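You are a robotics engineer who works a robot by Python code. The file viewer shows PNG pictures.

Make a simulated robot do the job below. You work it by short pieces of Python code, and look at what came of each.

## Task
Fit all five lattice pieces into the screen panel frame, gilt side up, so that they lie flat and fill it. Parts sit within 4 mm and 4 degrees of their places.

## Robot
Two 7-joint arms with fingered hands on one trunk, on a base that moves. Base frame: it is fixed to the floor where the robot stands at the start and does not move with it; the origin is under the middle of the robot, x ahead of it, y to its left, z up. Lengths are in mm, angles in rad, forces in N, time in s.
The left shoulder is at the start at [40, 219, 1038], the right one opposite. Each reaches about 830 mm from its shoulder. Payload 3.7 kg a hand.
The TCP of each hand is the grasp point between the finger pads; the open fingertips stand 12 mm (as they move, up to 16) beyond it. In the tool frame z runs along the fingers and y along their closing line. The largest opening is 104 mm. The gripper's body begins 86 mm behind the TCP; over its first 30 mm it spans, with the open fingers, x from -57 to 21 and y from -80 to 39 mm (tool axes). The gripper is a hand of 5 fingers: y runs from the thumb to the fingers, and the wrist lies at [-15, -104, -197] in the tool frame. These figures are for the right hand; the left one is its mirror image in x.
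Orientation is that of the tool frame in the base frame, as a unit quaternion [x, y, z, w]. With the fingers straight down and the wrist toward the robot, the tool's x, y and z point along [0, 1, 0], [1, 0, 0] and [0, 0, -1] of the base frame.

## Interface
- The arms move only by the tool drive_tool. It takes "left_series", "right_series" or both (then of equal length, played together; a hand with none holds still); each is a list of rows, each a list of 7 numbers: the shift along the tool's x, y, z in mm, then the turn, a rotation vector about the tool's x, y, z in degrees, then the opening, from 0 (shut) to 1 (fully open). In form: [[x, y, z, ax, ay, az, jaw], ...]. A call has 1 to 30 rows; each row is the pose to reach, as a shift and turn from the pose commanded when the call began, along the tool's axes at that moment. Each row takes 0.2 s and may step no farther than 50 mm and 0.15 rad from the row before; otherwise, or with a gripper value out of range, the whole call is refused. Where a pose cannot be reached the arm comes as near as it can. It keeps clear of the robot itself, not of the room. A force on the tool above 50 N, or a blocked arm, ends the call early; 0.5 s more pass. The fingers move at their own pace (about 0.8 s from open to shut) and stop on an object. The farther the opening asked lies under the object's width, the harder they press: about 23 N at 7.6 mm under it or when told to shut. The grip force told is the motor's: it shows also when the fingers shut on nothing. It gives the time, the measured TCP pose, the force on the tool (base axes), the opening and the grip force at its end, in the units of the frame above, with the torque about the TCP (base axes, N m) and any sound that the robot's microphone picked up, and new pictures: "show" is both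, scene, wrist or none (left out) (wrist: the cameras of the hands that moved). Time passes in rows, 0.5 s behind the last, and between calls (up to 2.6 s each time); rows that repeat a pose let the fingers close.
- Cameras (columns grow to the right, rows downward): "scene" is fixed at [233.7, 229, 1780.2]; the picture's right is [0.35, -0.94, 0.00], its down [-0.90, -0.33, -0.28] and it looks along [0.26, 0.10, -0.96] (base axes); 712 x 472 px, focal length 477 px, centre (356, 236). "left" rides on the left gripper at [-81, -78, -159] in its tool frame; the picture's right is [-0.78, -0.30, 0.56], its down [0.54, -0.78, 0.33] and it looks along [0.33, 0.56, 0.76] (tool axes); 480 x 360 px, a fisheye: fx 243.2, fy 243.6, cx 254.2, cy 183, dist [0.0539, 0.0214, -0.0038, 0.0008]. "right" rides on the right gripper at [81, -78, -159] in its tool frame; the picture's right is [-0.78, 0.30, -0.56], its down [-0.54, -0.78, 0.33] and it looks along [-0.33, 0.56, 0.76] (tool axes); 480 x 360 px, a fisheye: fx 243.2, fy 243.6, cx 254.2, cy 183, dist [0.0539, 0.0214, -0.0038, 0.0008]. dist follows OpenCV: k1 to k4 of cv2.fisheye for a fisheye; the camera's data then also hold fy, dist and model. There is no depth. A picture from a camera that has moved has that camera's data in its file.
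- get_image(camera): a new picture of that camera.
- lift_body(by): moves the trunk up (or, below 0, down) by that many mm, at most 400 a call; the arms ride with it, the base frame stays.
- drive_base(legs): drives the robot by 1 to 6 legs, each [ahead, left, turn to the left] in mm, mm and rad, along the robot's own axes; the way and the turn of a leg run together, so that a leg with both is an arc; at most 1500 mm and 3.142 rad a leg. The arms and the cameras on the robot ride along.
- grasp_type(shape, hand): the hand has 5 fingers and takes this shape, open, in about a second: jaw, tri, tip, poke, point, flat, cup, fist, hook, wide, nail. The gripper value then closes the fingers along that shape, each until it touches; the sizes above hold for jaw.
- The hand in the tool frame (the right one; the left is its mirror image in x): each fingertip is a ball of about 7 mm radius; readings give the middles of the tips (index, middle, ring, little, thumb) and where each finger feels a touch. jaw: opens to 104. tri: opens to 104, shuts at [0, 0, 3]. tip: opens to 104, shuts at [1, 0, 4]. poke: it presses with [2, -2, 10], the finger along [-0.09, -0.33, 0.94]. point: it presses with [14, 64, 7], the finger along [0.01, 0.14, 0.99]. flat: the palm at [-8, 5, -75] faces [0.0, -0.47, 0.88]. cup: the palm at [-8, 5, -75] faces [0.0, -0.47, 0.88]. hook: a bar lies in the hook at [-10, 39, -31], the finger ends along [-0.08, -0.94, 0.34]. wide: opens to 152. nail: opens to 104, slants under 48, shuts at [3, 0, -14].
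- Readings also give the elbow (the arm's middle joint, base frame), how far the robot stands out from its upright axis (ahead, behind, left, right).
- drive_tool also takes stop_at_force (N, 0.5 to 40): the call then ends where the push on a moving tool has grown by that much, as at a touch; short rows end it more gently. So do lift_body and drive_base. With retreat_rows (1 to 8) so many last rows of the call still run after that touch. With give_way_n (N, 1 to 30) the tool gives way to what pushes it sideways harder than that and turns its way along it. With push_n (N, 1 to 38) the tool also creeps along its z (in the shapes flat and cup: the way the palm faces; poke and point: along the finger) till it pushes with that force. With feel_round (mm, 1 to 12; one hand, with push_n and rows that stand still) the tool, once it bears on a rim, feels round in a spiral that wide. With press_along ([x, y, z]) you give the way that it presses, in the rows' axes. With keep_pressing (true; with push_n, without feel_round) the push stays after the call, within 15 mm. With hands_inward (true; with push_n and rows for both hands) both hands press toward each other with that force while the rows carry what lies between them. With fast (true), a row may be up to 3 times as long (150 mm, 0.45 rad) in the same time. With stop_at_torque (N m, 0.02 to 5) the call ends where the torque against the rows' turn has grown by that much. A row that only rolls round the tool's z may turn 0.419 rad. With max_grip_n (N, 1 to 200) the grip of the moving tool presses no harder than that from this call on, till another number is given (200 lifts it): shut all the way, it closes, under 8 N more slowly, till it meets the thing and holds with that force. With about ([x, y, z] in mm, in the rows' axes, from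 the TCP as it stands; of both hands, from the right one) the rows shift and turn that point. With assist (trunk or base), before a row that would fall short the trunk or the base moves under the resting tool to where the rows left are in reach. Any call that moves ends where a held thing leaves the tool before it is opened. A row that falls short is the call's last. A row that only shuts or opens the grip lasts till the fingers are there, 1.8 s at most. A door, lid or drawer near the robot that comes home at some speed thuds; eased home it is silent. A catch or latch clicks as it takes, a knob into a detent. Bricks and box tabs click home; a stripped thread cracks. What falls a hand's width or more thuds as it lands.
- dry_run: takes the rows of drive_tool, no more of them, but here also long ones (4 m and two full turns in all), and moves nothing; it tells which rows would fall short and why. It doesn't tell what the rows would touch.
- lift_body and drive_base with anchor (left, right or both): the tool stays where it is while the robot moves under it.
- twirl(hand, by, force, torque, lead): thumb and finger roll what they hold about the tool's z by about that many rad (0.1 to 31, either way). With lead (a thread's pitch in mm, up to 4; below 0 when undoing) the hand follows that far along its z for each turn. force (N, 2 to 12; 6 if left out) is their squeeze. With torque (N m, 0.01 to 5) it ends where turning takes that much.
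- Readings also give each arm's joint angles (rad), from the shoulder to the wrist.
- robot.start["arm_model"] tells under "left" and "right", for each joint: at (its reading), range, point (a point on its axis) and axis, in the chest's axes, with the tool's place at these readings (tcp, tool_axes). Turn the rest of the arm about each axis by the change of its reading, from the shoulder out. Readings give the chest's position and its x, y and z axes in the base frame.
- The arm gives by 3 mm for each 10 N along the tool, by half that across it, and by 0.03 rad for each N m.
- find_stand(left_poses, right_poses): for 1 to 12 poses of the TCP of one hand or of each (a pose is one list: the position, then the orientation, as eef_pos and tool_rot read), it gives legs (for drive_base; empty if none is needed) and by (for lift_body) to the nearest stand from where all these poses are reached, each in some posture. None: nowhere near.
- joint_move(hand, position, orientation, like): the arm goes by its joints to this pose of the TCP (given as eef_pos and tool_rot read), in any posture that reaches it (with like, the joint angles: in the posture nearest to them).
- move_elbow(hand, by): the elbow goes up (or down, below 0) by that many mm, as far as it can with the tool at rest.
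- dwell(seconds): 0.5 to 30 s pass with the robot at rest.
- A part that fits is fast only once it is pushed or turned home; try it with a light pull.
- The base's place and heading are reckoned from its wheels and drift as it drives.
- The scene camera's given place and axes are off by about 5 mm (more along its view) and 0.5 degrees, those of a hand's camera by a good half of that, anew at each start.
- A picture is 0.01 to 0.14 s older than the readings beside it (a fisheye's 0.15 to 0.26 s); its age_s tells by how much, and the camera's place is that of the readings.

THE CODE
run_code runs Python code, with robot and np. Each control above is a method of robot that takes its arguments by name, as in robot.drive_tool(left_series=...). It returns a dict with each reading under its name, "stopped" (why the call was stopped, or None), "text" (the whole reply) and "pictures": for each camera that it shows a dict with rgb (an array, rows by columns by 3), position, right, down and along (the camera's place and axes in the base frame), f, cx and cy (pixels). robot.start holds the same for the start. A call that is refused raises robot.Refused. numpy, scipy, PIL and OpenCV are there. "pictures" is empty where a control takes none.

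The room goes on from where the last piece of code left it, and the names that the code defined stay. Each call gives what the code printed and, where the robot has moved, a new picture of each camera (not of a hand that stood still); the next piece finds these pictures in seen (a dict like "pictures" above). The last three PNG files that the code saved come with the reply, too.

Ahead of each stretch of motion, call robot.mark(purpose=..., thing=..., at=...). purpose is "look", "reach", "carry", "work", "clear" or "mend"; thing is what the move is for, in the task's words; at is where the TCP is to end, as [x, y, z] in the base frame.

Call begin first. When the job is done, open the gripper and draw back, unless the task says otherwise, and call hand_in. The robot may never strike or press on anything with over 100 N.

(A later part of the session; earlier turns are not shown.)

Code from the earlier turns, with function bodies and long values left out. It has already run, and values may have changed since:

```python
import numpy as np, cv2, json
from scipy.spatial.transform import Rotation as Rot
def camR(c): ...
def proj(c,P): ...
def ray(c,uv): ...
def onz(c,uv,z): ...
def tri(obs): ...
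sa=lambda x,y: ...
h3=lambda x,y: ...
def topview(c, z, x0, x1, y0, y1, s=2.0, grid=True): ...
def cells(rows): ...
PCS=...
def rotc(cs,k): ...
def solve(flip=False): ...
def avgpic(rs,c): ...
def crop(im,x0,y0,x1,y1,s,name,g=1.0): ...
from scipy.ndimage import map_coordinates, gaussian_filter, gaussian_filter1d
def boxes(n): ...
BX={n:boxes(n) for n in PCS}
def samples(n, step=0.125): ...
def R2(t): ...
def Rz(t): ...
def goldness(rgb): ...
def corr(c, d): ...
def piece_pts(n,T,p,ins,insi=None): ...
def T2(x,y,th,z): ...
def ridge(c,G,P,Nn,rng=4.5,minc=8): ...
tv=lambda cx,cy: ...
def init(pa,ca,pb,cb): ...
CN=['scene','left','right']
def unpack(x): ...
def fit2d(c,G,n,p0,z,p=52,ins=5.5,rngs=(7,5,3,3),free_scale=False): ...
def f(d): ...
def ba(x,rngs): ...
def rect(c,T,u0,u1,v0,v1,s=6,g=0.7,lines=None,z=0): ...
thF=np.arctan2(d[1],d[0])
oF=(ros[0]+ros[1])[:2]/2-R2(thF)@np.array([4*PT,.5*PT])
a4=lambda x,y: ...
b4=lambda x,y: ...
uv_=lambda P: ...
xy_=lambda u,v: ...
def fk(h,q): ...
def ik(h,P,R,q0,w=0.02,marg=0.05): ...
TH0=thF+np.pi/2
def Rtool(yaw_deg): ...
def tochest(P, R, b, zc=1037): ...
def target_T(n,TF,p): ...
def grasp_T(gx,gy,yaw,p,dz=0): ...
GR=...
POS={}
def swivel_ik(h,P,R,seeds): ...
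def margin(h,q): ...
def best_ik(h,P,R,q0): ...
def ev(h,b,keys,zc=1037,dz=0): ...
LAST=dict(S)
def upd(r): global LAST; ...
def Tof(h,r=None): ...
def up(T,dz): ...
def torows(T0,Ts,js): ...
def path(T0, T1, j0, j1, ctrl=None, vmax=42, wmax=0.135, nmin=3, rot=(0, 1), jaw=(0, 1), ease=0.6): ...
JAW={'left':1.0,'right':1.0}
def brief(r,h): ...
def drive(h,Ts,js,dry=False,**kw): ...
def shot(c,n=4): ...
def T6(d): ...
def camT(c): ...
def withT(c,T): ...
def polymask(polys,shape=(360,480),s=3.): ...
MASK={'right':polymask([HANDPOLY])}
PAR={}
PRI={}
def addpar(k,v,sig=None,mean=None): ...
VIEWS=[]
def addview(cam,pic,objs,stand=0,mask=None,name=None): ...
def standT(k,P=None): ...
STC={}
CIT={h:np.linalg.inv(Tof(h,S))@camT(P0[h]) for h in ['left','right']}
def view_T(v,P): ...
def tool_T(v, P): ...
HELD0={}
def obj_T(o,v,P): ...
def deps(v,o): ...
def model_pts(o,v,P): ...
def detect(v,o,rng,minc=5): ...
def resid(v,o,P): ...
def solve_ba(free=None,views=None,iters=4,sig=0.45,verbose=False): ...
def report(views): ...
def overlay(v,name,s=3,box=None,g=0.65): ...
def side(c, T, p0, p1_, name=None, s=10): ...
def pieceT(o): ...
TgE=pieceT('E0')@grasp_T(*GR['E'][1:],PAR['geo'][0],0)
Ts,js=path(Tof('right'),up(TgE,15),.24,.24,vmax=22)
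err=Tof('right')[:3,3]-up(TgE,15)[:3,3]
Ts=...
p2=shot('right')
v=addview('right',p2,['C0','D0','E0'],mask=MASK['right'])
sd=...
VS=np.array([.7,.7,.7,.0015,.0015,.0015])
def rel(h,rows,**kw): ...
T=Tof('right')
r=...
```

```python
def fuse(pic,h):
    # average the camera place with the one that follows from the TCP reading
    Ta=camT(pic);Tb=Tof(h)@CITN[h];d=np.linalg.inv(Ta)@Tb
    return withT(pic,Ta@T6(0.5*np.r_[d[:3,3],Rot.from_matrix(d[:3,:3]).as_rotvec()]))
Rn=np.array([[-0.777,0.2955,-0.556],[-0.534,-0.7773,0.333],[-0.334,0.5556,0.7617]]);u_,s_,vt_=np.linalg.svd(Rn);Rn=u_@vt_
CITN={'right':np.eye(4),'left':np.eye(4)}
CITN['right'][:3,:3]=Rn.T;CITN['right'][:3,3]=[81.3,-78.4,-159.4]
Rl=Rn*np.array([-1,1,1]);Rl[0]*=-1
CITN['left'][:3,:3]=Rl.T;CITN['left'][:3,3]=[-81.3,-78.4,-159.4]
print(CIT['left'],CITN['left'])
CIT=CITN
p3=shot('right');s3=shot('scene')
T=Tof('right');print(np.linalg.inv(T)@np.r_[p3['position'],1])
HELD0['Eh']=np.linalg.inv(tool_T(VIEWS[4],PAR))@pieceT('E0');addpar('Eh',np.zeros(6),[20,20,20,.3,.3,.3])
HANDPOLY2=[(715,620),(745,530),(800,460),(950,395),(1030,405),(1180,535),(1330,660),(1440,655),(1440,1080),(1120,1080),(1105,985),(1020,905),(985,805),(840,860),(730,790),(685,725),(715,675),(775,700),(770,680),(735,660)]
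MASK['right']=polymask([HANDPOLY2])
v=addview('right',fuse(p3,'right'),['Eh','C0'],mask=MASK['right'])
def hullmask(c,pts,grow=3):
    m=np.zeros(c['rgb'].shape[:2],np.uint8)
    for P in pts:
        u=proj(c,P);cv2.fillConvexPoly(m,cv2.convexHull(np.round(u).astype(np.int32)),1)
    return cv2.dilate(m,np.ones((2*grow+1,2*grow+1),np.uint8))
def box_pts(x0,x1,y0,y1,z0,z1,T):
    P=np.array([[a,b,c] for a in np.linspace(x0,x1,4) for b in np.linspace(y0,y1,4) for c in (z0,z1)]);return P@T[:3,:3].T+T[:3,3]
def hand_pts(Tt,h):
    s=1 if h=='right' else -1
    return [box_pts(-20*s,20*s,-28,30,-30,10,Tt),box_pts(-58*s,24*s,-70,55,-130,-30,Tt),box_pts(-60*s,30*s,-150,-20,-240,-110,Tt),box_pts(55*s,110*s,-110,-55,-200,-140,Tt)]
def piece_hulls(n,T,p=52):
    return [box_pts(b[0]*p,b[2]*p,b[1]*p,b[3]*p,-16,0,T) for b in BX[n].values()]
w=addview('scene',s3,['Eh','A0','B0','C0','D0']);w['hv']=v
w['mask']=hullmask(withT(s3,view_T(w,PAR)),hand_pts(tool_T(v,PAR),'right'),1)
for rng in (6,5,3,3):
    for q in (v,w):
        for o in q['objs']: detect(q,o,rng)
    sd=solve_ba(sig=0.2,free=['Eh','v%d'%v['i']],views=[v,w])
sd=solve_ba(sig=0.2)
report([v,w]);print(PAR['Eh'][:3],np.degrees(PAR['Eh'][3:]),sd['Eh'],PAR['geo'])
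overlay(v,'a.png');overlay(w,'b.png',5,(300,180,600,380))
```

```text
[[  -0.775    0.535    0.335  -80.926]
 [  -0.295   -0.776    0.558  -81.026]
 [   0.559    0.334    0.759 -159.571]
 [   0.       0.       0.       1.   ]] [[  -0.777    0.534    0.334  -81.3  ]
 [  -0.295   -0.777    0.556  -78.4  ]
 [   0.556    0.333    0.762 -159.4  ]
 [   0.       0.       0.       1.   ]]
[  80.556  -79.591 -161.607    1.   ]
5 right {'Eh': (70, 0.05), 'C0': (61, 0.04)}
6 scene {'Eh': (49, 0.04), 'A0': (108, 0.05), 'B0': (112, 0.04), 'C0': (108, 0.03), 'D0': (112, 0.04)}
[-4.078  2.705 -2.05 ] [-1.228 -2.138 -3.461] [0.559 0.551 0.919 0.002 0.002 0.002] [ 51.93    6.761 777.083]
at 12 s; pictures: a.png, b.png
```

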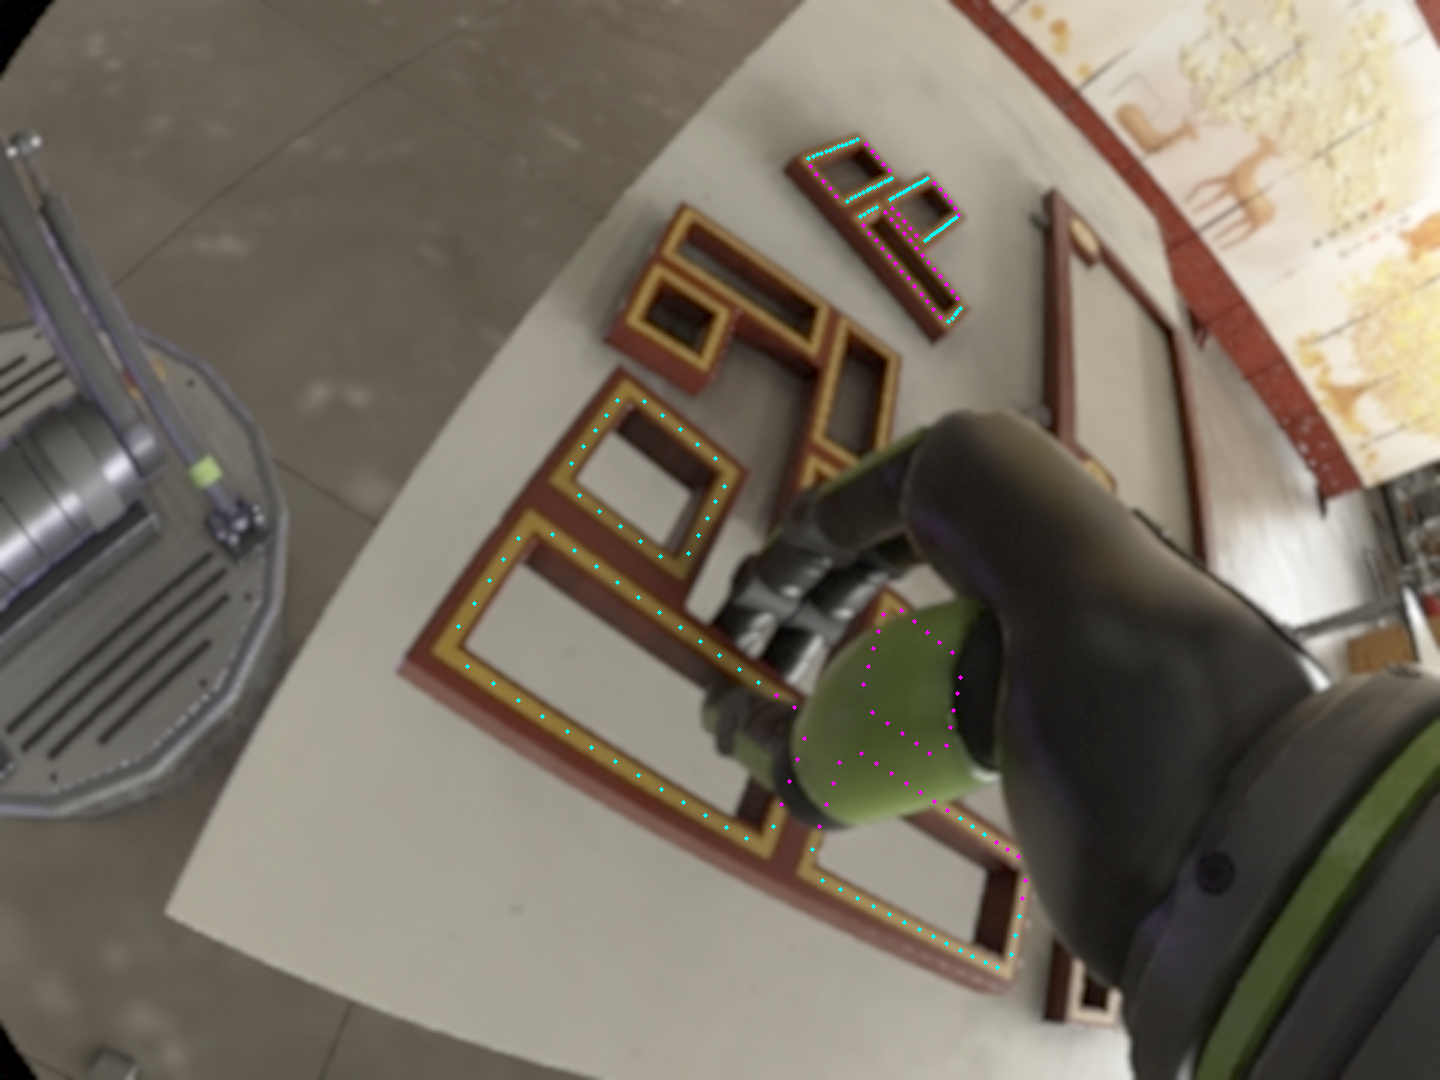

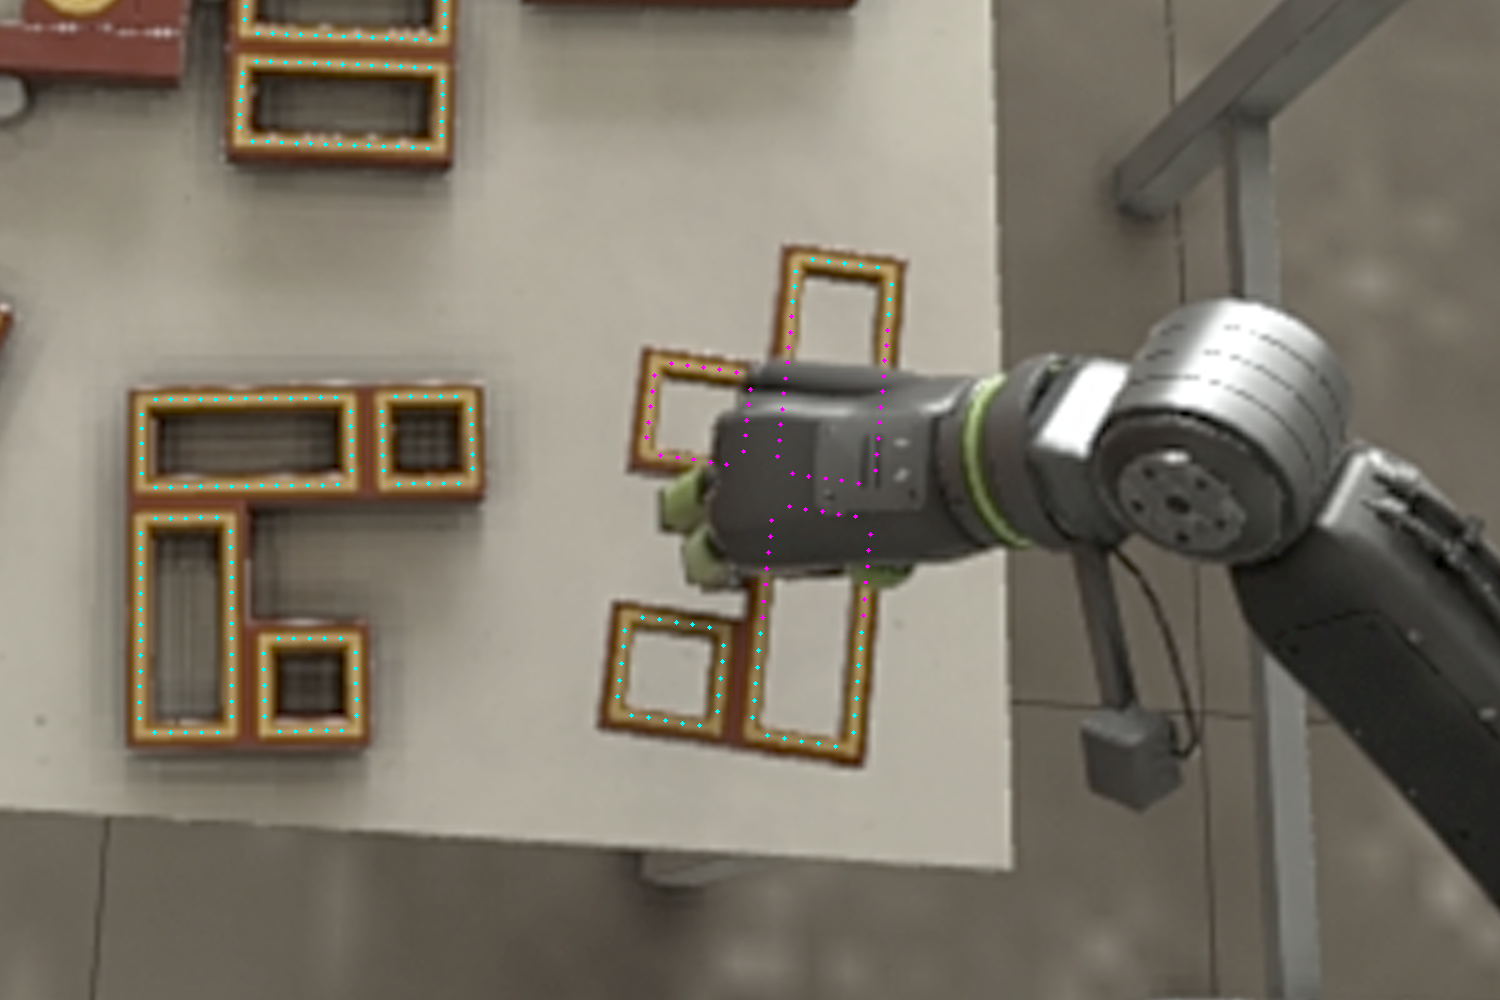

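```python
addpar('F',[oF[0]-1,oF[1]-1,thF])
# Fg: top above table-piece top, inner clearance, bar width, block inset, rosette z over top, rosette radius, floor depth, outer height
addpar('Fg',[3.,0.5,21.,1.,1.,20.5,16.,19.],[3,1,3,1,1,2,3,3])
for c in CN: addpar('eb:'+c,[0.,0.],[1,1])
addpar('dzp',[3.],[2.])
def fsamples():
    rows=[] # cx,cy,nx,ny,kind  kind 0 inner,1 outer,2 block,3 rosette
    def seg(a,b,n,k,st=0.2):
        a=np.array(a,float);b=np.array(b,float);L=np.linalg.norm(b-a)
        for t in np.arange(0.15,L-0.14,st): rows.append([*(a+(b-a)*t/L),*n,k])
    seg((1.1,0),(6.9,0),(0,1),0);seg((0.1,4),(7.9,4),(0,-1),0);seg((0,1.1),(0,3.9),(1,0),0);seg((8,1.1),(8,3.9),(-1,0),0)
    seg((0,0),(8,0),(0,-1),1);seg((0,4),(8,4),(0,1),1);seg((0,0),(0,4),(-1,0),1);seg((8,0),(8,4),(1,0),1)
    seg((0,1),(1,1),(0,1),2,.14);seg((1,0),(1,1),(1,0),2,.14);seg((7,1),(8,1),(0,1),2,.14);seg((7,0),(7,1),(-1,0),2,.14)
    for cx in (.5,7.5):
        for a in np.arange(24)*np.pi/12: rows.append([cx,.5,np.cos(a),np.sin(a),3])
    return np.array(rows)
FS=fsamples();FK=FS[:,4].astype(int);FW=0.4
def frameT(P=None):
    P=P or PAR;return T2(*P['F'],P['geo'][2]+P['Fg'][0])
def frame_pts(P,v):
    zt,c,wd,bi,rz,rr,fd,oh=P['Fg'];p=P['geo'][0];T=frameT(P);eb=P['eb:'+v['cam']]
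    o=np.choose(FK,[-c+eb[0],c+wd+eb[0],-bi+eb[0],rr+eb[1]]);q=FS[:,:2]*p+FS[:,2:4]*o[:,None]
    Nn=np.c_[FS[:,2:4],np.zeros(len(FS))]@T[:3,:3].T
    if 'facing' not in v:
        W=np.c_[q,np.zeros(len(q))]@T[:3,:3].T+T[:3,3];d=view_T(v,P)[:3,3]-W;v['facing']=(d*Nn).sum(1)/d[:,2]
    z=np.where(FK==3,rz,np.where(v['facing']>0,-np.where(FK==1,oh,fd),0))
    return np.c_[q,z]@T[:3,:3].T+T[:3,3],Nn
def model_pts(o,v,P):
    if o[0]=='F': return frame_pts(P,v)
    return piece_pts(o[0],obj_T(o,v,P),P['geo'][0],P['geo'][1])
def fdeps(v):
    d=['geo','cam:'+v['cam'],'F','Fg','eb:'+v['cam']]
    if v['cam']!='scene':
        d.append('v%d'%v['i'])
        if v['stand']: d.append('st%d'%v['stand'])
    return d
def frame_detect(c,v,P,Nn,rng):
    a=c['rgb'].astype(float);RED=(a[...,0]-1.08*a[...,1]);GLD=v['G']
    ts=np.arange(-rng-3,rng+3.01,0.25);Tn=np.cross(Nn,[0,0,1.]);acc=0;lum=0
    for o in (-2,0,2):
        Q=(P[:,None,:]+ts[None,:,None]*Nn[:,None,:]+o*Tn[:,None,:]*(FK!=3)[:,None,None]).reshape(-1,3);uv=proj(c,Q)
        s1=map_coordinates(RED,[uv[:,1],uv[:,0]],order=3,mode='nearest',prefilter=False).reshape(len(P),-1)
        s2=map_coordinates(GLD,[uv[:,1],uv[:,0]],order=3,mode='nearest',prefilter=False).reshape(len(P),-1)
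        acc=acc+np.where((FK==3)[:,None],s2,s1)/3
    sm=gaussian_filter1d(acc,2,axis=1);d=-gaussian_filter1d(acc,3,axis=1,order=1);i=d[:,12:-12].argmax(1)+12;r=np.arange(len(P))
    a_,b_,c_=d[r,i-1],d[r,i],d[r,i+1];t=ts[i]+0.25*0.5*(a_-c_)/np.minimum(a_-2*b_+c_,-1e-6)
    hi=sm[r,np.maximum(i-12,0)];lo=sm[r,np.minimum(i+12,len(ts)-1)]
    uv=proj(c,P+t[:,None]*Nn);H,W=RED.shape
    ok=(i>12)&(i<len(ts)-13)&(hi-lo>14)&((FK==3)|(lo<10))&(uv[:,0]>3)&(uv[:,0]<W-4)&(uv[:,1]>3)&(uv[:,1]<H-4)
    ok&=(FK==3)|(v['facing']<=0)   # only clean top silhouettes
    return uv,ok
for i in (0,1,2,6): VIEWS[i]['objs'].append('F')
VIEWS[1]['masks']={'F':polymask([[(0,700),(200,660),(500,410),(620,420),(770,490),(740,560),(700,660),(740,760),(0,1080)]])}
for rng in (5,4,3):
    for i in (0,1,2,6): detect(VIEWS[i],'F',rng)
    sd=solve_ba(sig=0.2,iters=3)
report(VIEWS)
for k in ['F','Fg','eb:scene','eb:left','eb:right','geo']: print(k,PAR[k],sd[k])
overlay(VIEWS[0],'a.png',6,(125,70,360,215));overlay(VIEWS[1],'b.png',8,(200,85,340,250))
```

```text
0 scene {'A0': (108, 0.05), 'B0': (112, 0.04), 'C0': (108, 0.03), 'D0': (112, 0.04), 'E0': (112, 0.03), 'F': (162, 0.1)}
1 left {'A0': (65, 0.05), 'B0': (25, 0.05), 'C0': (108, 0.05), 'D0': (112, 0.04), 'E0': (61, 0.04), 'F': (35, 0.1)}
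2 right {'A0': (98, 0.04), 'B0': (62, 0.05), 'D0': (50, 0.04), 'E0': (112, 0.05), 'F': (46, 0.13)}
3 right {'C0': (59, 0.06), 'D0': (75, 0.04), 'E0': (81, 0.04)}
4 right {'C0': (58, 0.05), 'D0': (78, 0.05), 'E0': (62, 0.04)}
5 right {'Eh': (70, 0.04), 'C0': (61, 0.04)}
6 scene {'Eh': (49, 0.04), 'A0': (108, 0.05), 'B0': (112, 0.04), 'C0': (108, 0.03), 'D0': (112, 0.04), 'F': (160, 0.11)}
F [468.768 840.822  -1.273] [1.753 1.825 0.002]
Fg [ 0.238  0.876 21.454  0.346  3.117 20.353 16.    19.   ] [0.586 0.447 0.927 0.458 0.519 0.562 3.    3.   ]
eb:scene [0.02  0.059] [0.451 0.563]
eb:left [-0.875 -0.08 ] [0.52  0.572]
eb:right [ 1.233 -0.015] [0.567 0.569]
geo [ 51.916   6.759 777.131] [0.121 0.019 0.887]
at 12 s; pictures: a.png, b.png
```

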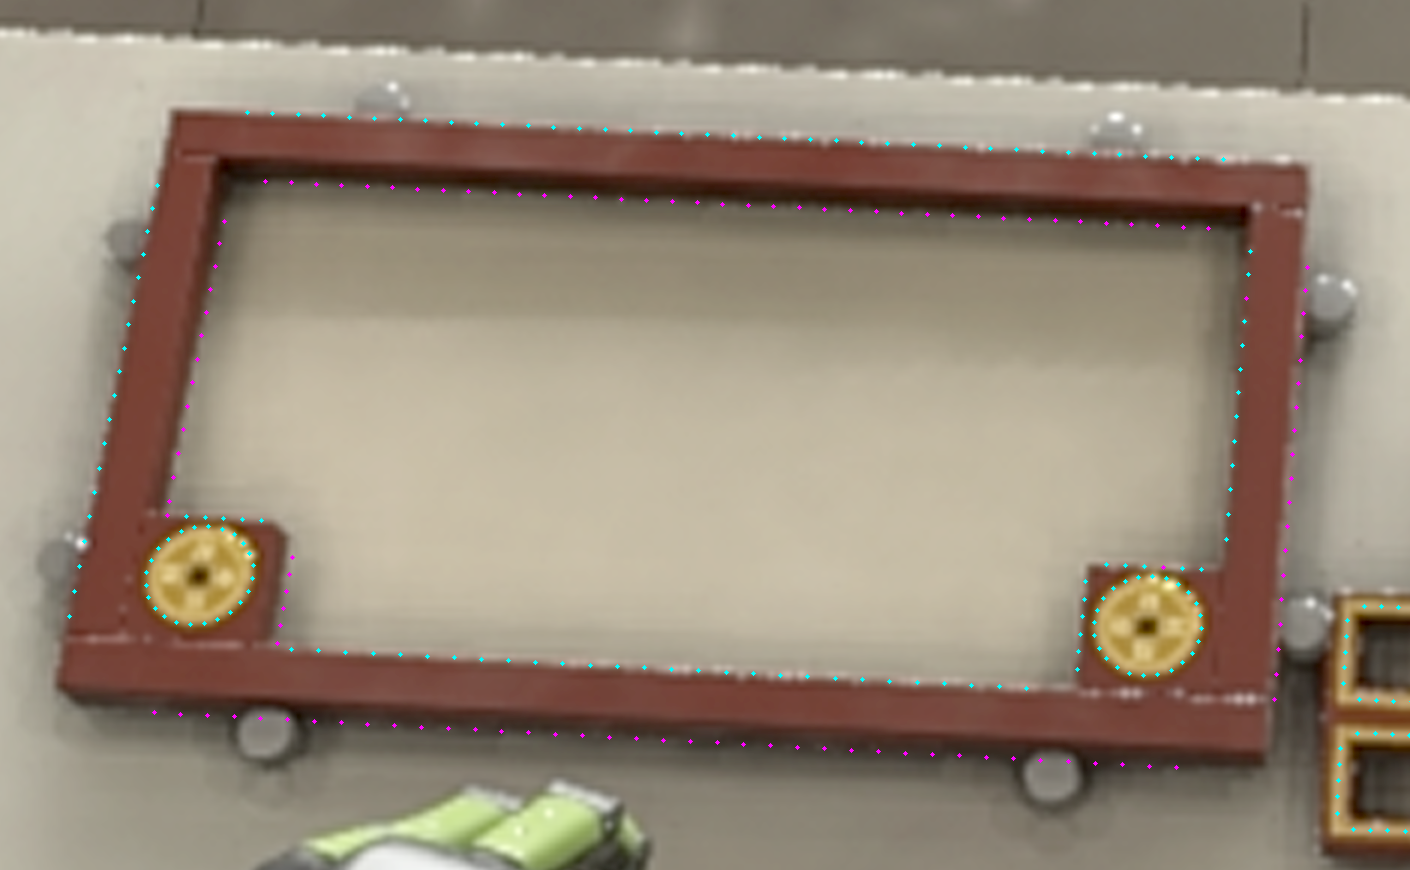

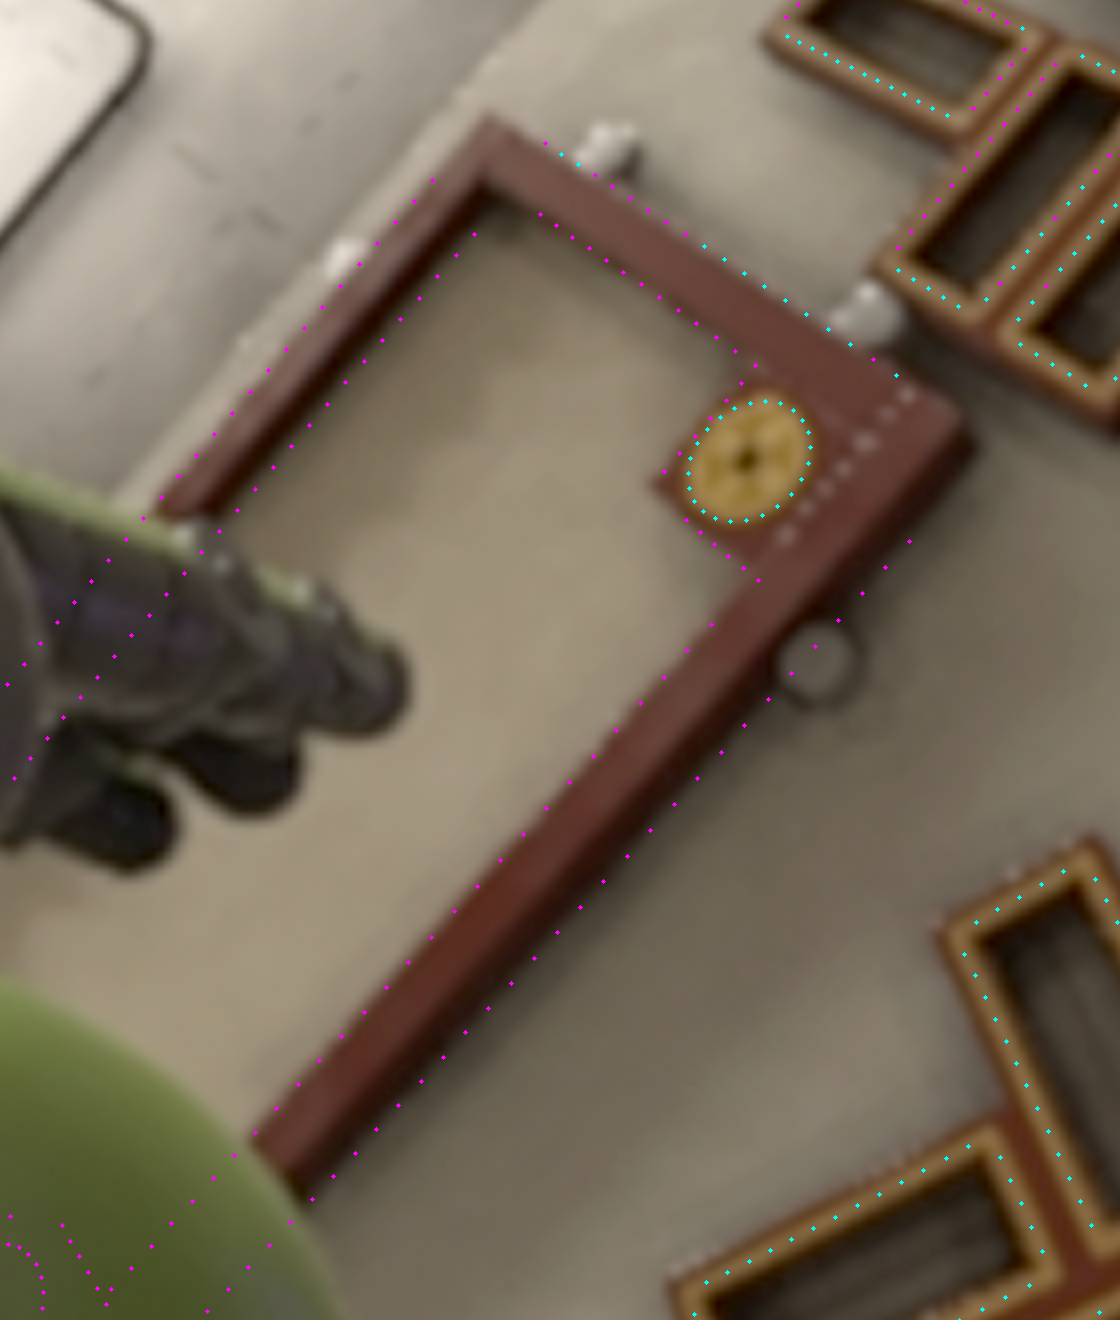

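```python
GR['D']=('D',0.885,1.3,90);GR['B']=('B',2,.55,90);GR['C']=('C',1.5,1,0)
def mkpos():
    for g in 'EDBAC':
        n,gx,gy,yaw=GR[g];G=grasp_T(gx,gy,yaw+3,52,-4);POS[g+'p']=pieceT(n+'0')@G;POS[g+'t']=target_T(n,frameT(),52)@G
mkpos()
QR=np.array([1.2,.4,-1.2,1.5,1.0,-1.2,0.3]);QL=np.array([1.2,.2,-1.3,1.5,0.8,-1.4,1.0])
for b in [(-400,130,12),(-380,130,10),(-430,130,20)]:
    print(b);ev('right',b,['Et','Dp','Dt','Cp','Ct','Ap'],1047);ev('left',b,['Cp','Ct'],1047)
for b in [(-370,130,40),(-380,130,42)]:
    print(b);ev('right',b,['Ap','At','Bp','Bt'],1047,20)
```

```text
(-400, 130, 12)
  Et e0.0 [ 1.29  0.08 -1.36  1.11  0.64 -1.36  1.2 ] m0.48 elb [ 346. -228.  -83.] wr [521.   7. -76.]
  Dp e0.0 [ 0.81  1.64 -1.15  2.29  1.97 -0.89 -1.08] m0.22 elb [  41. -539.    9.] wr [ 271. -377.  -77.]
  Dt e0.0 [ 1.27  0.42 -1.2   0.96  0.79 -1.11  0.74] m0.82 elb [ 326. -332.  -81.] wr [ 593. -211.  -76.]
  Cp e0.0 [ 1.72  0.28 -2.01  2.28  1.04 -1.71  2.55] m0.23 elb [ 347. -291.   38.] wr [252. -38. -77.]
  Ct e0.0 [ 1.2   0.55 -1.27  1.53  0.68 -1.36  1.12] m0.65 elb [ 304. -370.  -95.] wr [ 494. -147.  -76.]
  Ap e0.0 [ 0.77  1.21 -0.86  1.9   0.85 -1.14  0.83] m0.61 elb [ 137. -513.  -82.] wr [ 391. -365.  -77.]
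  Cp e0.0 [ 1.27  0.24 -1.59  2.13  0.64 -1.52  1.38] m0.38 elb [338. 272. -92.] wr [266. -12. -77.]
  Ct e0.0 [ 1.39 -0.22 -1.55  0.84  0.85 -1.13  1.05] m0.18 elb [340. 128. -52.] wr [ 499. -118.  -76.]
(-380, 130, 10)
  Et e0.0 [ 1.27 -0.06 -1.28  0.97  0.57 -1.35  1.13] m0.35 elb [ 342. -185.  -89.] wr [524.  45. -76.]
  Dp e0.0 [ 0.62  1.51 -0.9   2.29  1.86 -0.96 -0.94] m0.22 elb [  70. -537.  -22.] wr [ 287. -348.  -77.]
  Dt e0.0 [ 1.32  0.31 -1.28  0.86  0.83 -1.07  0.75] m0.71 elb [ 339. -298.  -71.] wr [ 604. -171.  -76.]
  Cp e0.0 [ 1.67  0.2  -1.95  2.2   1.04 -1.74  2.49] m0.27 elb [ 353. -268.   25.] wr [256. -10. -77.]
  Ct e0.0 [ 1.16  0.42 -1.19  1.45  0.61 -1.4   1.07] m0.61 elb [ 315. -333. -112.] wr [ 503. -110.  -76.]
  Ap e0.0 [ 0.75  1.07 -0.79  1.89  0.78 -1.24  0.8 ] m0.63 elb [ 163. -492. -112.] wr [ 407. -332.  -77.]
  Cp e0.0 [ 1.27  0.34 -1.59  2.19  0.64 -1.51  1.39] m0.32 elb [331. 304. -89.] wr [270.  17. -77.]
  Ct e0.0 [ 1.39 -0.1  -1.55  0.97  0.84 -1.15  1.08] m0.30 elb [348. 166. -53.] wr [506. -81. -76.]
(-430, 130, 20)
  Et e0.0 [ 1.2   0.38 -1.25  1.41  0.59 -1.47  1.25] m0.53 elb [ 323. -321. -102.] wr [507. -93. -76.]
  Dp e0.0 [ 1.13  1.95 -1.56  2.31  2.1  -0.88 -1.32] m0.21 elb [ -50. -524.   41.] wr [ 205. -440.  -77.]
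  Dt e0.0 [ 1.15  0.72 -1.08  1.22  0.77 -1.17  0.78] m0.84 elb [ 271. -418.  -93.] wr [ 548. -320.  -76.]
  Cp e0.0 [ 1.65  0.53 -2.01  2.47  0.97 -1.83  2.6 ] m0.05 elb [ 322. -366.   14.] wr [ 234. -101.  -77.]
  Ct e0.0 [ 1.05  0.82 -1.09  1.73  0.66 -1.4   1.12] m0.60 elb [ 243. -440. -108.] wr [ 459. -243.  -76.]
  Ap e0.0 [ 0.43  1.58 -0.69  1.97  0.94 -0.87  0.94] m0.54 elb [  58. -539.   -4.] wr [ 326. -444.  -77.]
  Cp e0.0 [ 1.31  0.01 -1.64  1.97  0.68 -1.45  1.36] m0.41 elb [346. 201. -80.] wr [251. -77. -77.]
  Ct e24.4 [ 1.37 -0.39 -1.57  0.76  0.84 -1.02  1.04] m0.01 elb [319.  77. -55.] wr [ 454. -182.  -82.]
(-370, 130, 40)
  Ap e0.0 [ 1.18  2.05 -1.55  2.22  0.88 -0.83  1.15] m0.29 elb [ -80. -512.   49.] wr [ 193. -483.  -57.]
  At e0.0 [ 1.27  0.72 -0.92  0.6   1.66 -1.36 -1.18] m0.56 elb [ 281. -418.  -63.] wr [ 564. -496.  -56.]
  Bp e0.0 [ 0.94  1.58 -1.33  0.54  2.48 -1.68 -2.06] m0.33 elb [  55. -539.   -6.] wr [ 178. -801.  -57.]
  Bt e0.0 [ 1.26  0.34 -1.1   0.98  0.53 -1.45  1.19] m0.56 elb [ 333. -310.  -84.] wr [ 592. -176.  -56.]
(-380, 130, 42)
  Ap e0.0 [ 0.36  2.23 -1.18  2.21  0.54 -0.43  1.8 ] m0.30 elb [ -17. -484.  170.] wr [ 169. -497.  -57.]
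  At e0.0 [ 1.19  0.8  -0.81  0.7   1.62 -1.38 -1.15] m0.63 elb [ 259. -439.  -73.] wr [ 540. -522.  -56.]
  Bp e0.0 [ 1.02  1.58 -1.52  0.44  2.57 -1.73 -2.14] m0.28 elb [  53. -539.   -8.] wr [ 143. -814.  -57.]
  Bt e0.0 [ 1.27  0.45 -1.18  1.09  0.6  -1.46  1.25] m0.55 elb [ 322. -344.  -79.] wr [ 579. -204.  -56.]
at 12 s; pictures: none, as the robot has not moved
```

```python
def leg_to(b,cur):
    # cur = x,y,heading in the world
    P=xy_(b[0],b[1]);th=TH0+np.radians(b[2]);dth=th-cur[2];d=R2(-cur[2])@(P-np.array(cur[:2]))
    V=np.eye(2) if abs(dth)<1e-6 else np.array([[np.sin(dth),-(1-np.cos(dth))],[1-np.cos(dth),np.sin(dth)]])/dth
    a=np.linalg.solve(V,d);return [float(a[0]),float(a[1]),float(dth)]
B1=(-395,128,11)
leg=leg_to(B1,LAST['robot x, y, heading']);print(leg,xy_(*B1[:2]))
robot.mark(purpose='carry',thing='lattice piece (E) to the frame',at=[float(a) for a in POS['Et'][:3,3]])
r=upd(robot.drive_base(legs=[leg]));brief(r,'right');print(r['robot x, y, heading'],r['stands out'],uv_(r['robot x, y, heading'][:2]))
print({k:v for k,v in r['pictures']['scene'].items() if k!='rgb'})
```

```text
[108.28032246946043, 403.72503675982415, 0.48963809807851105] [  5.697 415.183]
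t 14.6 stopped None | pos [348.  726.7 850.7] rot [  0.51   0.1  132.2 ] F [0.6, -0.6, -1.0] M [-0.01, 0.01, 0.01] gap 9.3 grip 22.7
   q [1.321, 0.115, -1.197, 1.351, 1.653, -1.33, -0.679] elbow [427.6, 371.9, 975.2] chest [8.2, 424.3, 1046.5] tips [[8.0, 10.7, 2.3], [-9.7, 11.0, 3.1], [-25.0, -5.5, -64.8], [-37.3, -5.5, -71.0], [0.4, -9.4, 2.5]]
    right_touch [[7.4, 6.8, 3.0], [-8.9, 5.0, 2.5], None, None, [0.9, -3.7, 1.8]]
[4.1, 425.2, 0.479] [539.0, 406.0, 595.0, 308.0] [-405.043  129.431]
{'position': array([ 233.6,  229. , 1780.2]), 'right': array([ 0.349, -0.937,  0.   ]), 'down': array([-0.899, -0.334, -0.282]), 'along': array([ 0.264,  0.098, -0.959]), 'f': 477.0, 'cx': 356.0, 'cy': 236.0, 'age_s': 0.104}
at 15 s; pictures: scene, right, left
```

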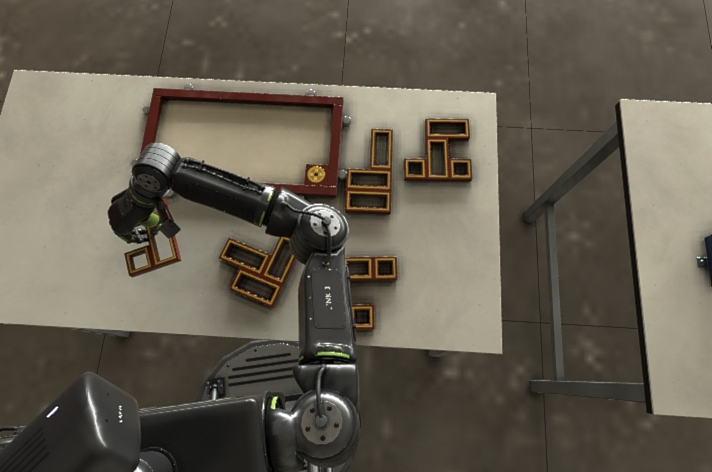

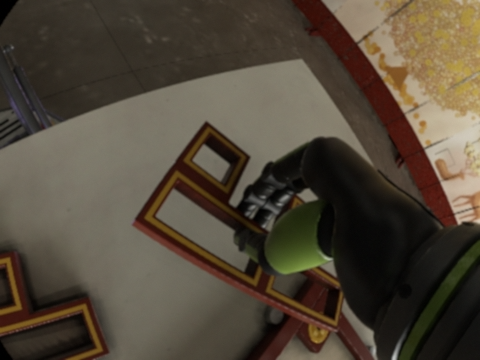

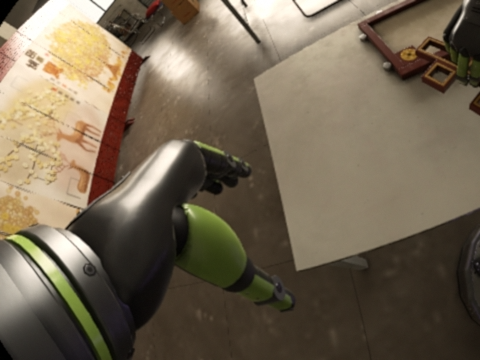

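```python
STAND=1;STC[1]=np.r_[LAST['robot x, y, heading'][:2],780.];addpar('st1',np.zeros(6),[10,10,1,.002,.002,.02])
HC=[0]
def cur_held(n):
    return [k for k in PAR if k[:2]==n+'h'][-1]
def new_held(n):
    k0=cur_held(n);HC[0]+=1;k=n+'h%d'%HC[0];HELD0[k]=HELD0[k0]@T6(PAR[k0]);addpar(k,np.zeros(6),[3,3,3,.04,.04,.04]);return k
def arm_pts(h):
    St=standT(STAND);Tt=St@Tof(h);s=1 if h=='right' else -1
    wr=Tt[:3,:3]@np.array([-15*s,-104,-197])+Tt[:3,3];el=St[:3,:3]@np.array(LAST[h+'_elbow'])+St[:3,3]
    sh=np.array(LAST['chest position'])+np.array(LAST['chest axes']).T@np.array([40,-219*s,0])
    ball=np.array([[np.cos(a)*np.cos(b),np.sin(a)*np.cos(b),np.sin(b)] for a in np.arange(8)*np.pi/4 for b in (-1,0,1)])
    return hand_pts(Tt,h)+[np.r_[wr+60*ball,el+70*ball],np.r_[sh+70*ball,el+70*ball]]
def look(h,held,objs,sobjs=None,free=(),rngs=(6,4,3),show=True,nshot=4):
    p=shot(h,nshot);k=new_held(held) if held else None
    v=addview(h,fuse(p,h),([k] if k else [])+list(objs),stand=STAND,mask=MASK[h]);vs=[v]
    if sobjs is not None:
        w=addview('scene',shot('scene',3),([k] if k else [])+list(sobjs));w['hv']=v;vs.append(w)
    for rng in rngs:
        for q in vs:
            c=withT(q['pic'],view_T(q,PAR))
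            if q['cam']=='scene': q['mask']=hullmask(c,arm_pts('right')+arm_pts('left'),1)
            if k:
                m=hullmask(c,piece_hulls(held,obj_T(k,q,PAR)),3 if q is v else 2);q['masks']={o:m for o in q['objs'] if o!=k}
            for o in q['objs']: detect(q,o,rng)
        sd=solve_ba(sig=0.2,free=[k,'v%d'%v['i'],*free],views=vs,iters=3)
    report(vs)
    if show:
        overlay(v,'a.png')
        if sobjs is not None: overlay(w,'b.png',4,(110,60,510,350))
    if k: print('held change',PAR[k][:3],np.degrees(PAR[k][3:]))
    print('view corr',PAR['v%d'%v['i']][:3],np.degrees(PAR['v%d'%v['i']][3:]))
    return v,k
v,k=look('right','E',['C0'],['F','A0','B0'],free=['st1'],rngs=(9,6,4,3))
print(PAR['st1'])
```

```text
7 right {'Eh1': (70, 0.04), 'C0': (24, 0.18)}
8 scene {'Eh1': (31, 0.07), 'F': (92, 0.1), 'A0': (108, 0.06), 'B0': (112, 0.04)}
held change [ 0.304 -0.043  0.361] [-0.046  0.549  0.247]
view corr [-0.119  0.067  0.153] [ 0.046 -0.019  0.035]
[-0.954 -1.    -0.418 -0.     0.002  0.016]
at 15 s; pictures: a.png, b.png
```

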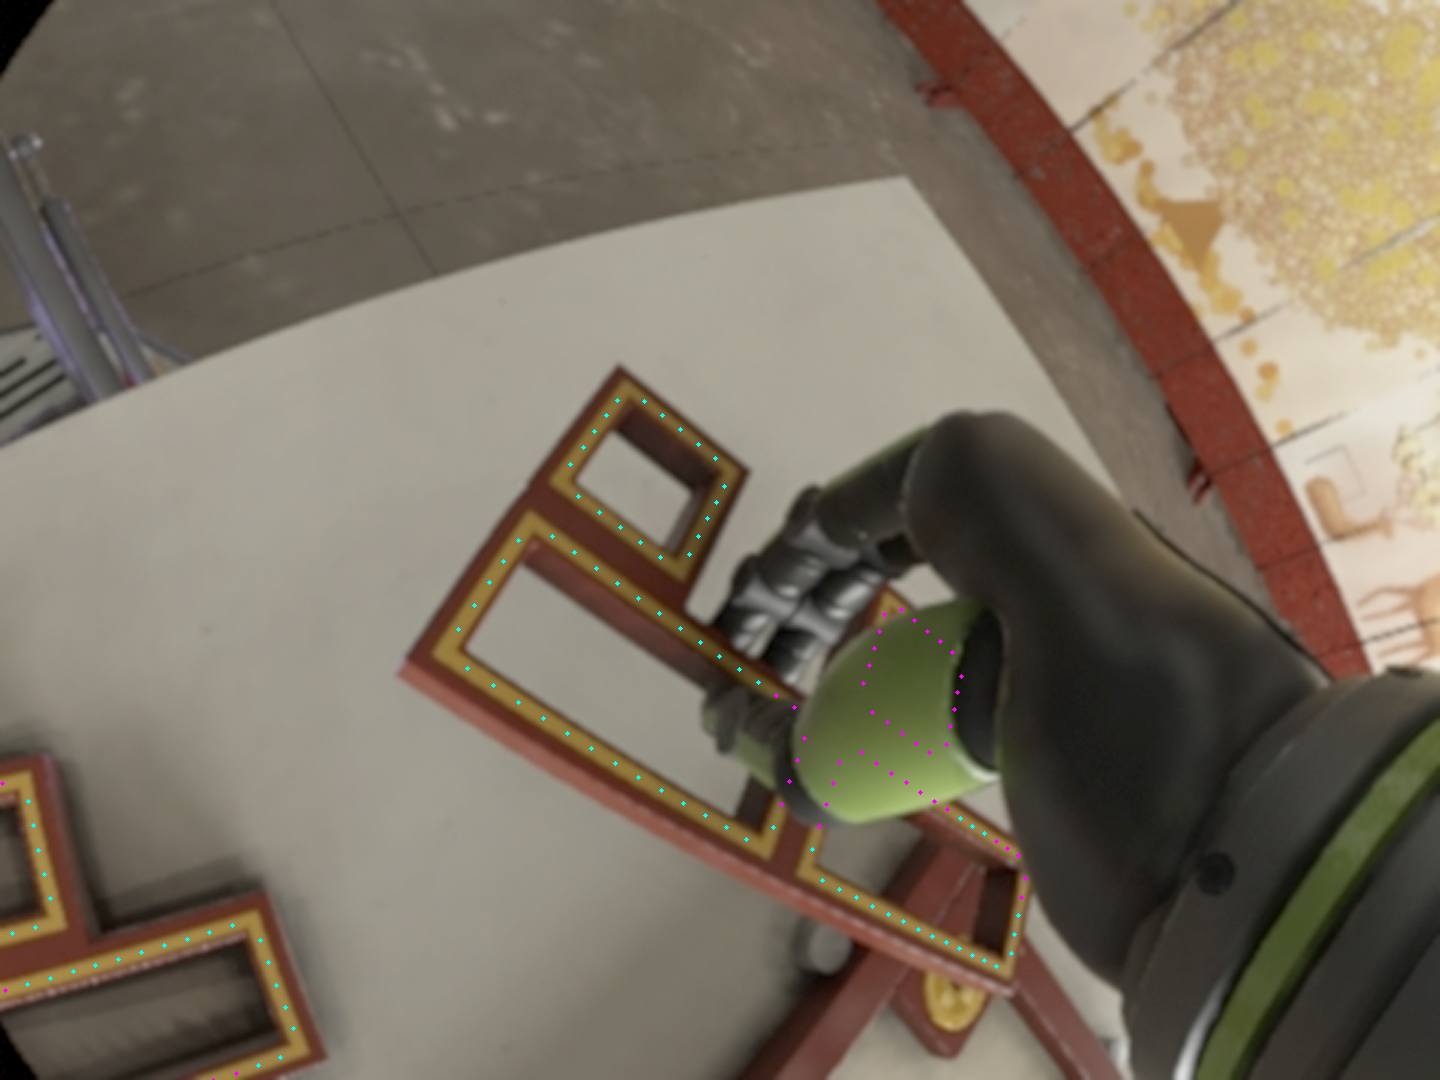

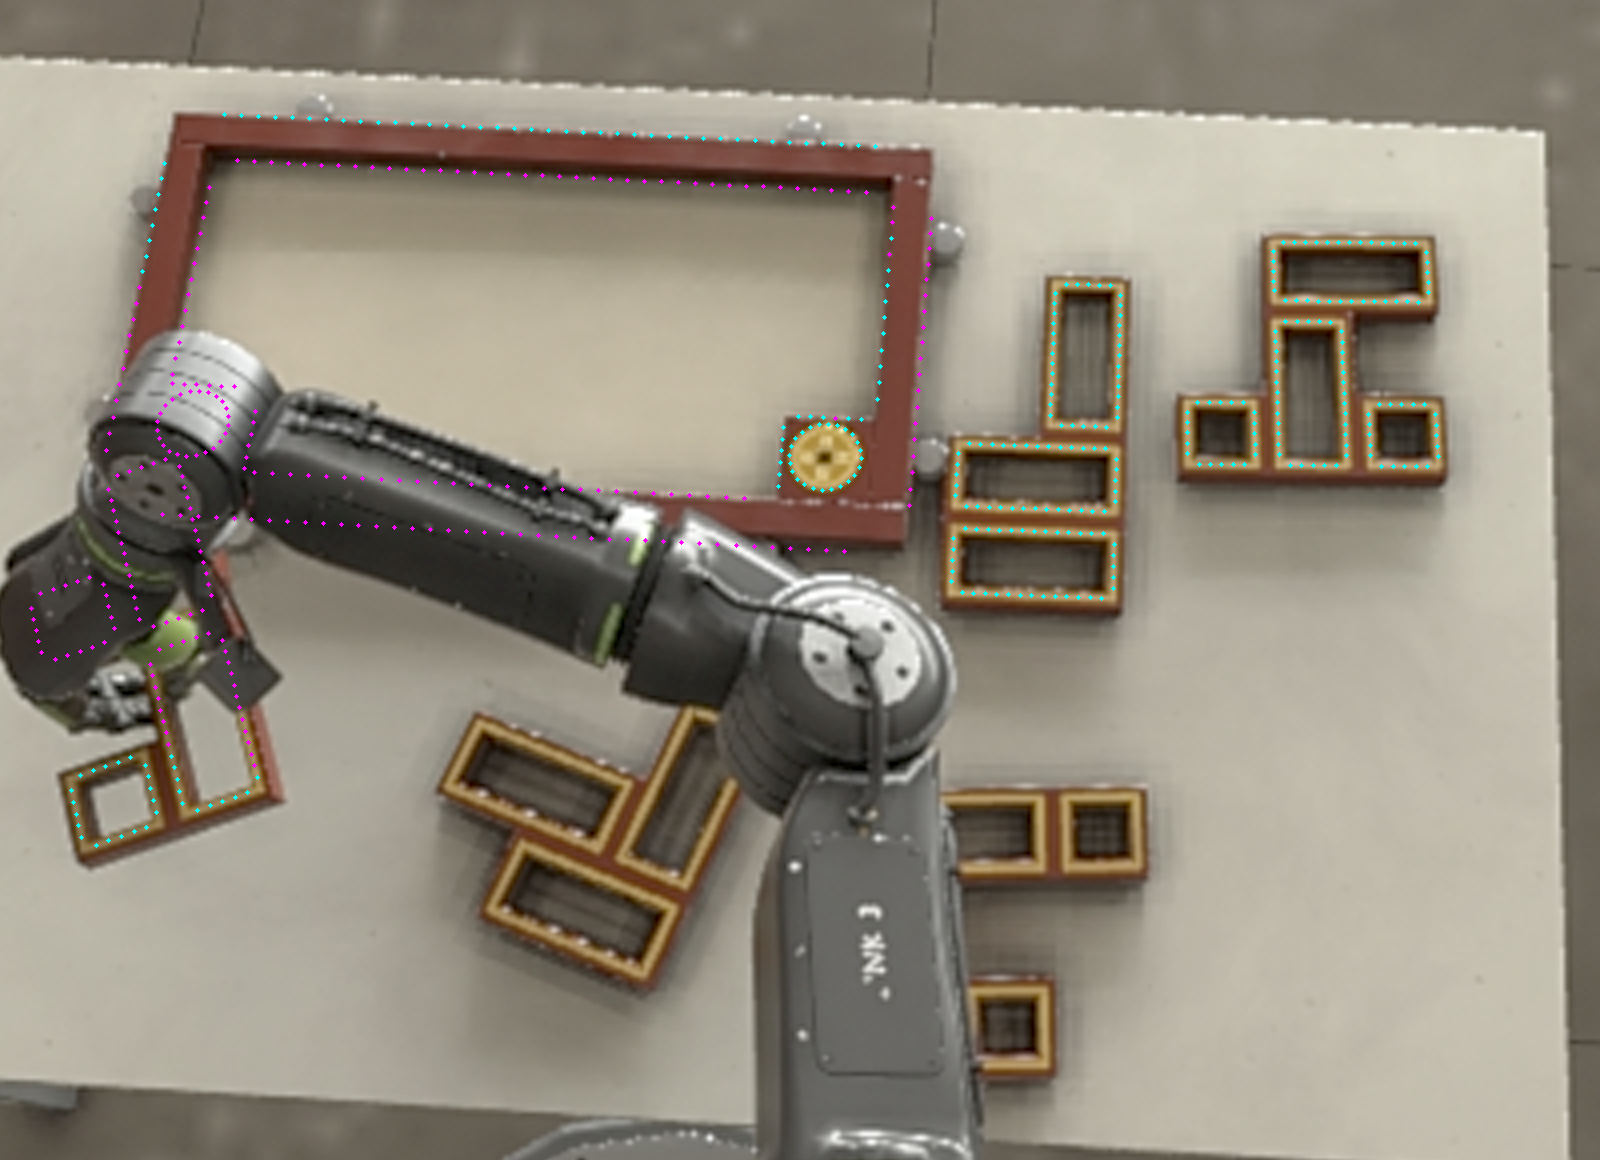

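```python
inv=np.linalg.inv
def heldT(n): k=cur_held(n);return HELD0[k]@T6(PAR[k])
def tgt(n,dz,off=(0,0,0)):
    # wanted piece pose: top at frame top + dz; off = (du,dv,dyaw deg) in the frame's axes
    F=frameT();T=target_T(n,F,PAR['geo'][0]);c=T[:3,:3]@np.r_[(np.mean(cells(PCS[n]),0)+.5)*PAR['geo'][0],0]+T[:3,3]
    R=Rz(np.radians(off[2]));T[:3,:3]=R@T[:3,:3];T[:3,3]=c+R@(T[:3,3]-c)+F[:3,:3]@np.array([off[0],off[1],dz]);return T
def odo(T): return inv(standT(STAND))@T
Th=odo(tgt('E',29)@inv(heldT('E')));print(Th)
Ts,js=path(Tof('right'),Th,0,0,ctrl=[Th[:3,3]+[0,0,45]],rot=(0,.9))
r=drive('right',Ts+[up(Th,-28)],js+[0],dry=True)
if 'every row is in reach' in r['text']:
    robot.mark(purpose='carry',thing='lattice piece (E) to its place in the frame',at=[float(a) for a in up(Th,-27)[:3,3]])
    r=drive('right',Ts,js)
    v,k=look('right','E',['F'],['F','A0','B0'],free=['st1'],rngs=(7,5,3,3))
```

```text
[[ -0.328   0.944   0.031 555.245]
 [  0.945   0.328  -0.008 723.805]
 [ -0.018   0.026  -0.999 805.471]
 [  0.      0.      0.      1.   ]]
18 rows: every row is in reach
right fingertips at the last pose, as now bent (base frame): [[563.0, 736.0, 774.0], [568.0, 719.0, 774.0], [557.0, 700.0, 842.0], [560.0, 689.0, 848.0], [546.0, 723.0, 774.0]]
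t 18.5 stopped None | pos [556.4 723.5 804.1] rot [-0.98 -1.79 19.12] F [0.4, 0.2, 0.1] M [0.04, 0.02, 0.02] gap 9.9 grip 22.9
   q [1.339, 0.079, -1.347, 1.161, 0.646, -1.422, 1.201] elbow [421.3, 385.9, 980.5] chest [8.5, 426.6, 1047.7] tips [[8.0, 10.7, 2.3], [-9.8, 9.3, 3.3], [-25.0, -5.5, -64.8], [-37.3, -5.5, -71.0], [0.0, -8.5, 1.1]]
    right_touch [[7.5, 7.2, 3.6], [-10.4, 5.9, 3.8], None, None, [-0.4, -3.4, 1.3]]
    right joints allow a turn about the tool's z of [0.873, -1.571]
9 right {'Eh2': (70, 0.04), 'F': (59, 0.25)}
10 scene {'Eh2': (21, 0.13), 'F': (87, 0.08), 'A0': (108, 0.06), 'B0': (112, 0.04)}
held change [ 0.066  0.676 -0.728] [ 0.243 -0.451  0.019]
view corr [ 0.115 -0.035 -0.126] [ 0.024 -0.12   0.06 ]
at 18 s; pictures: scene, right, a.png, b.png
```

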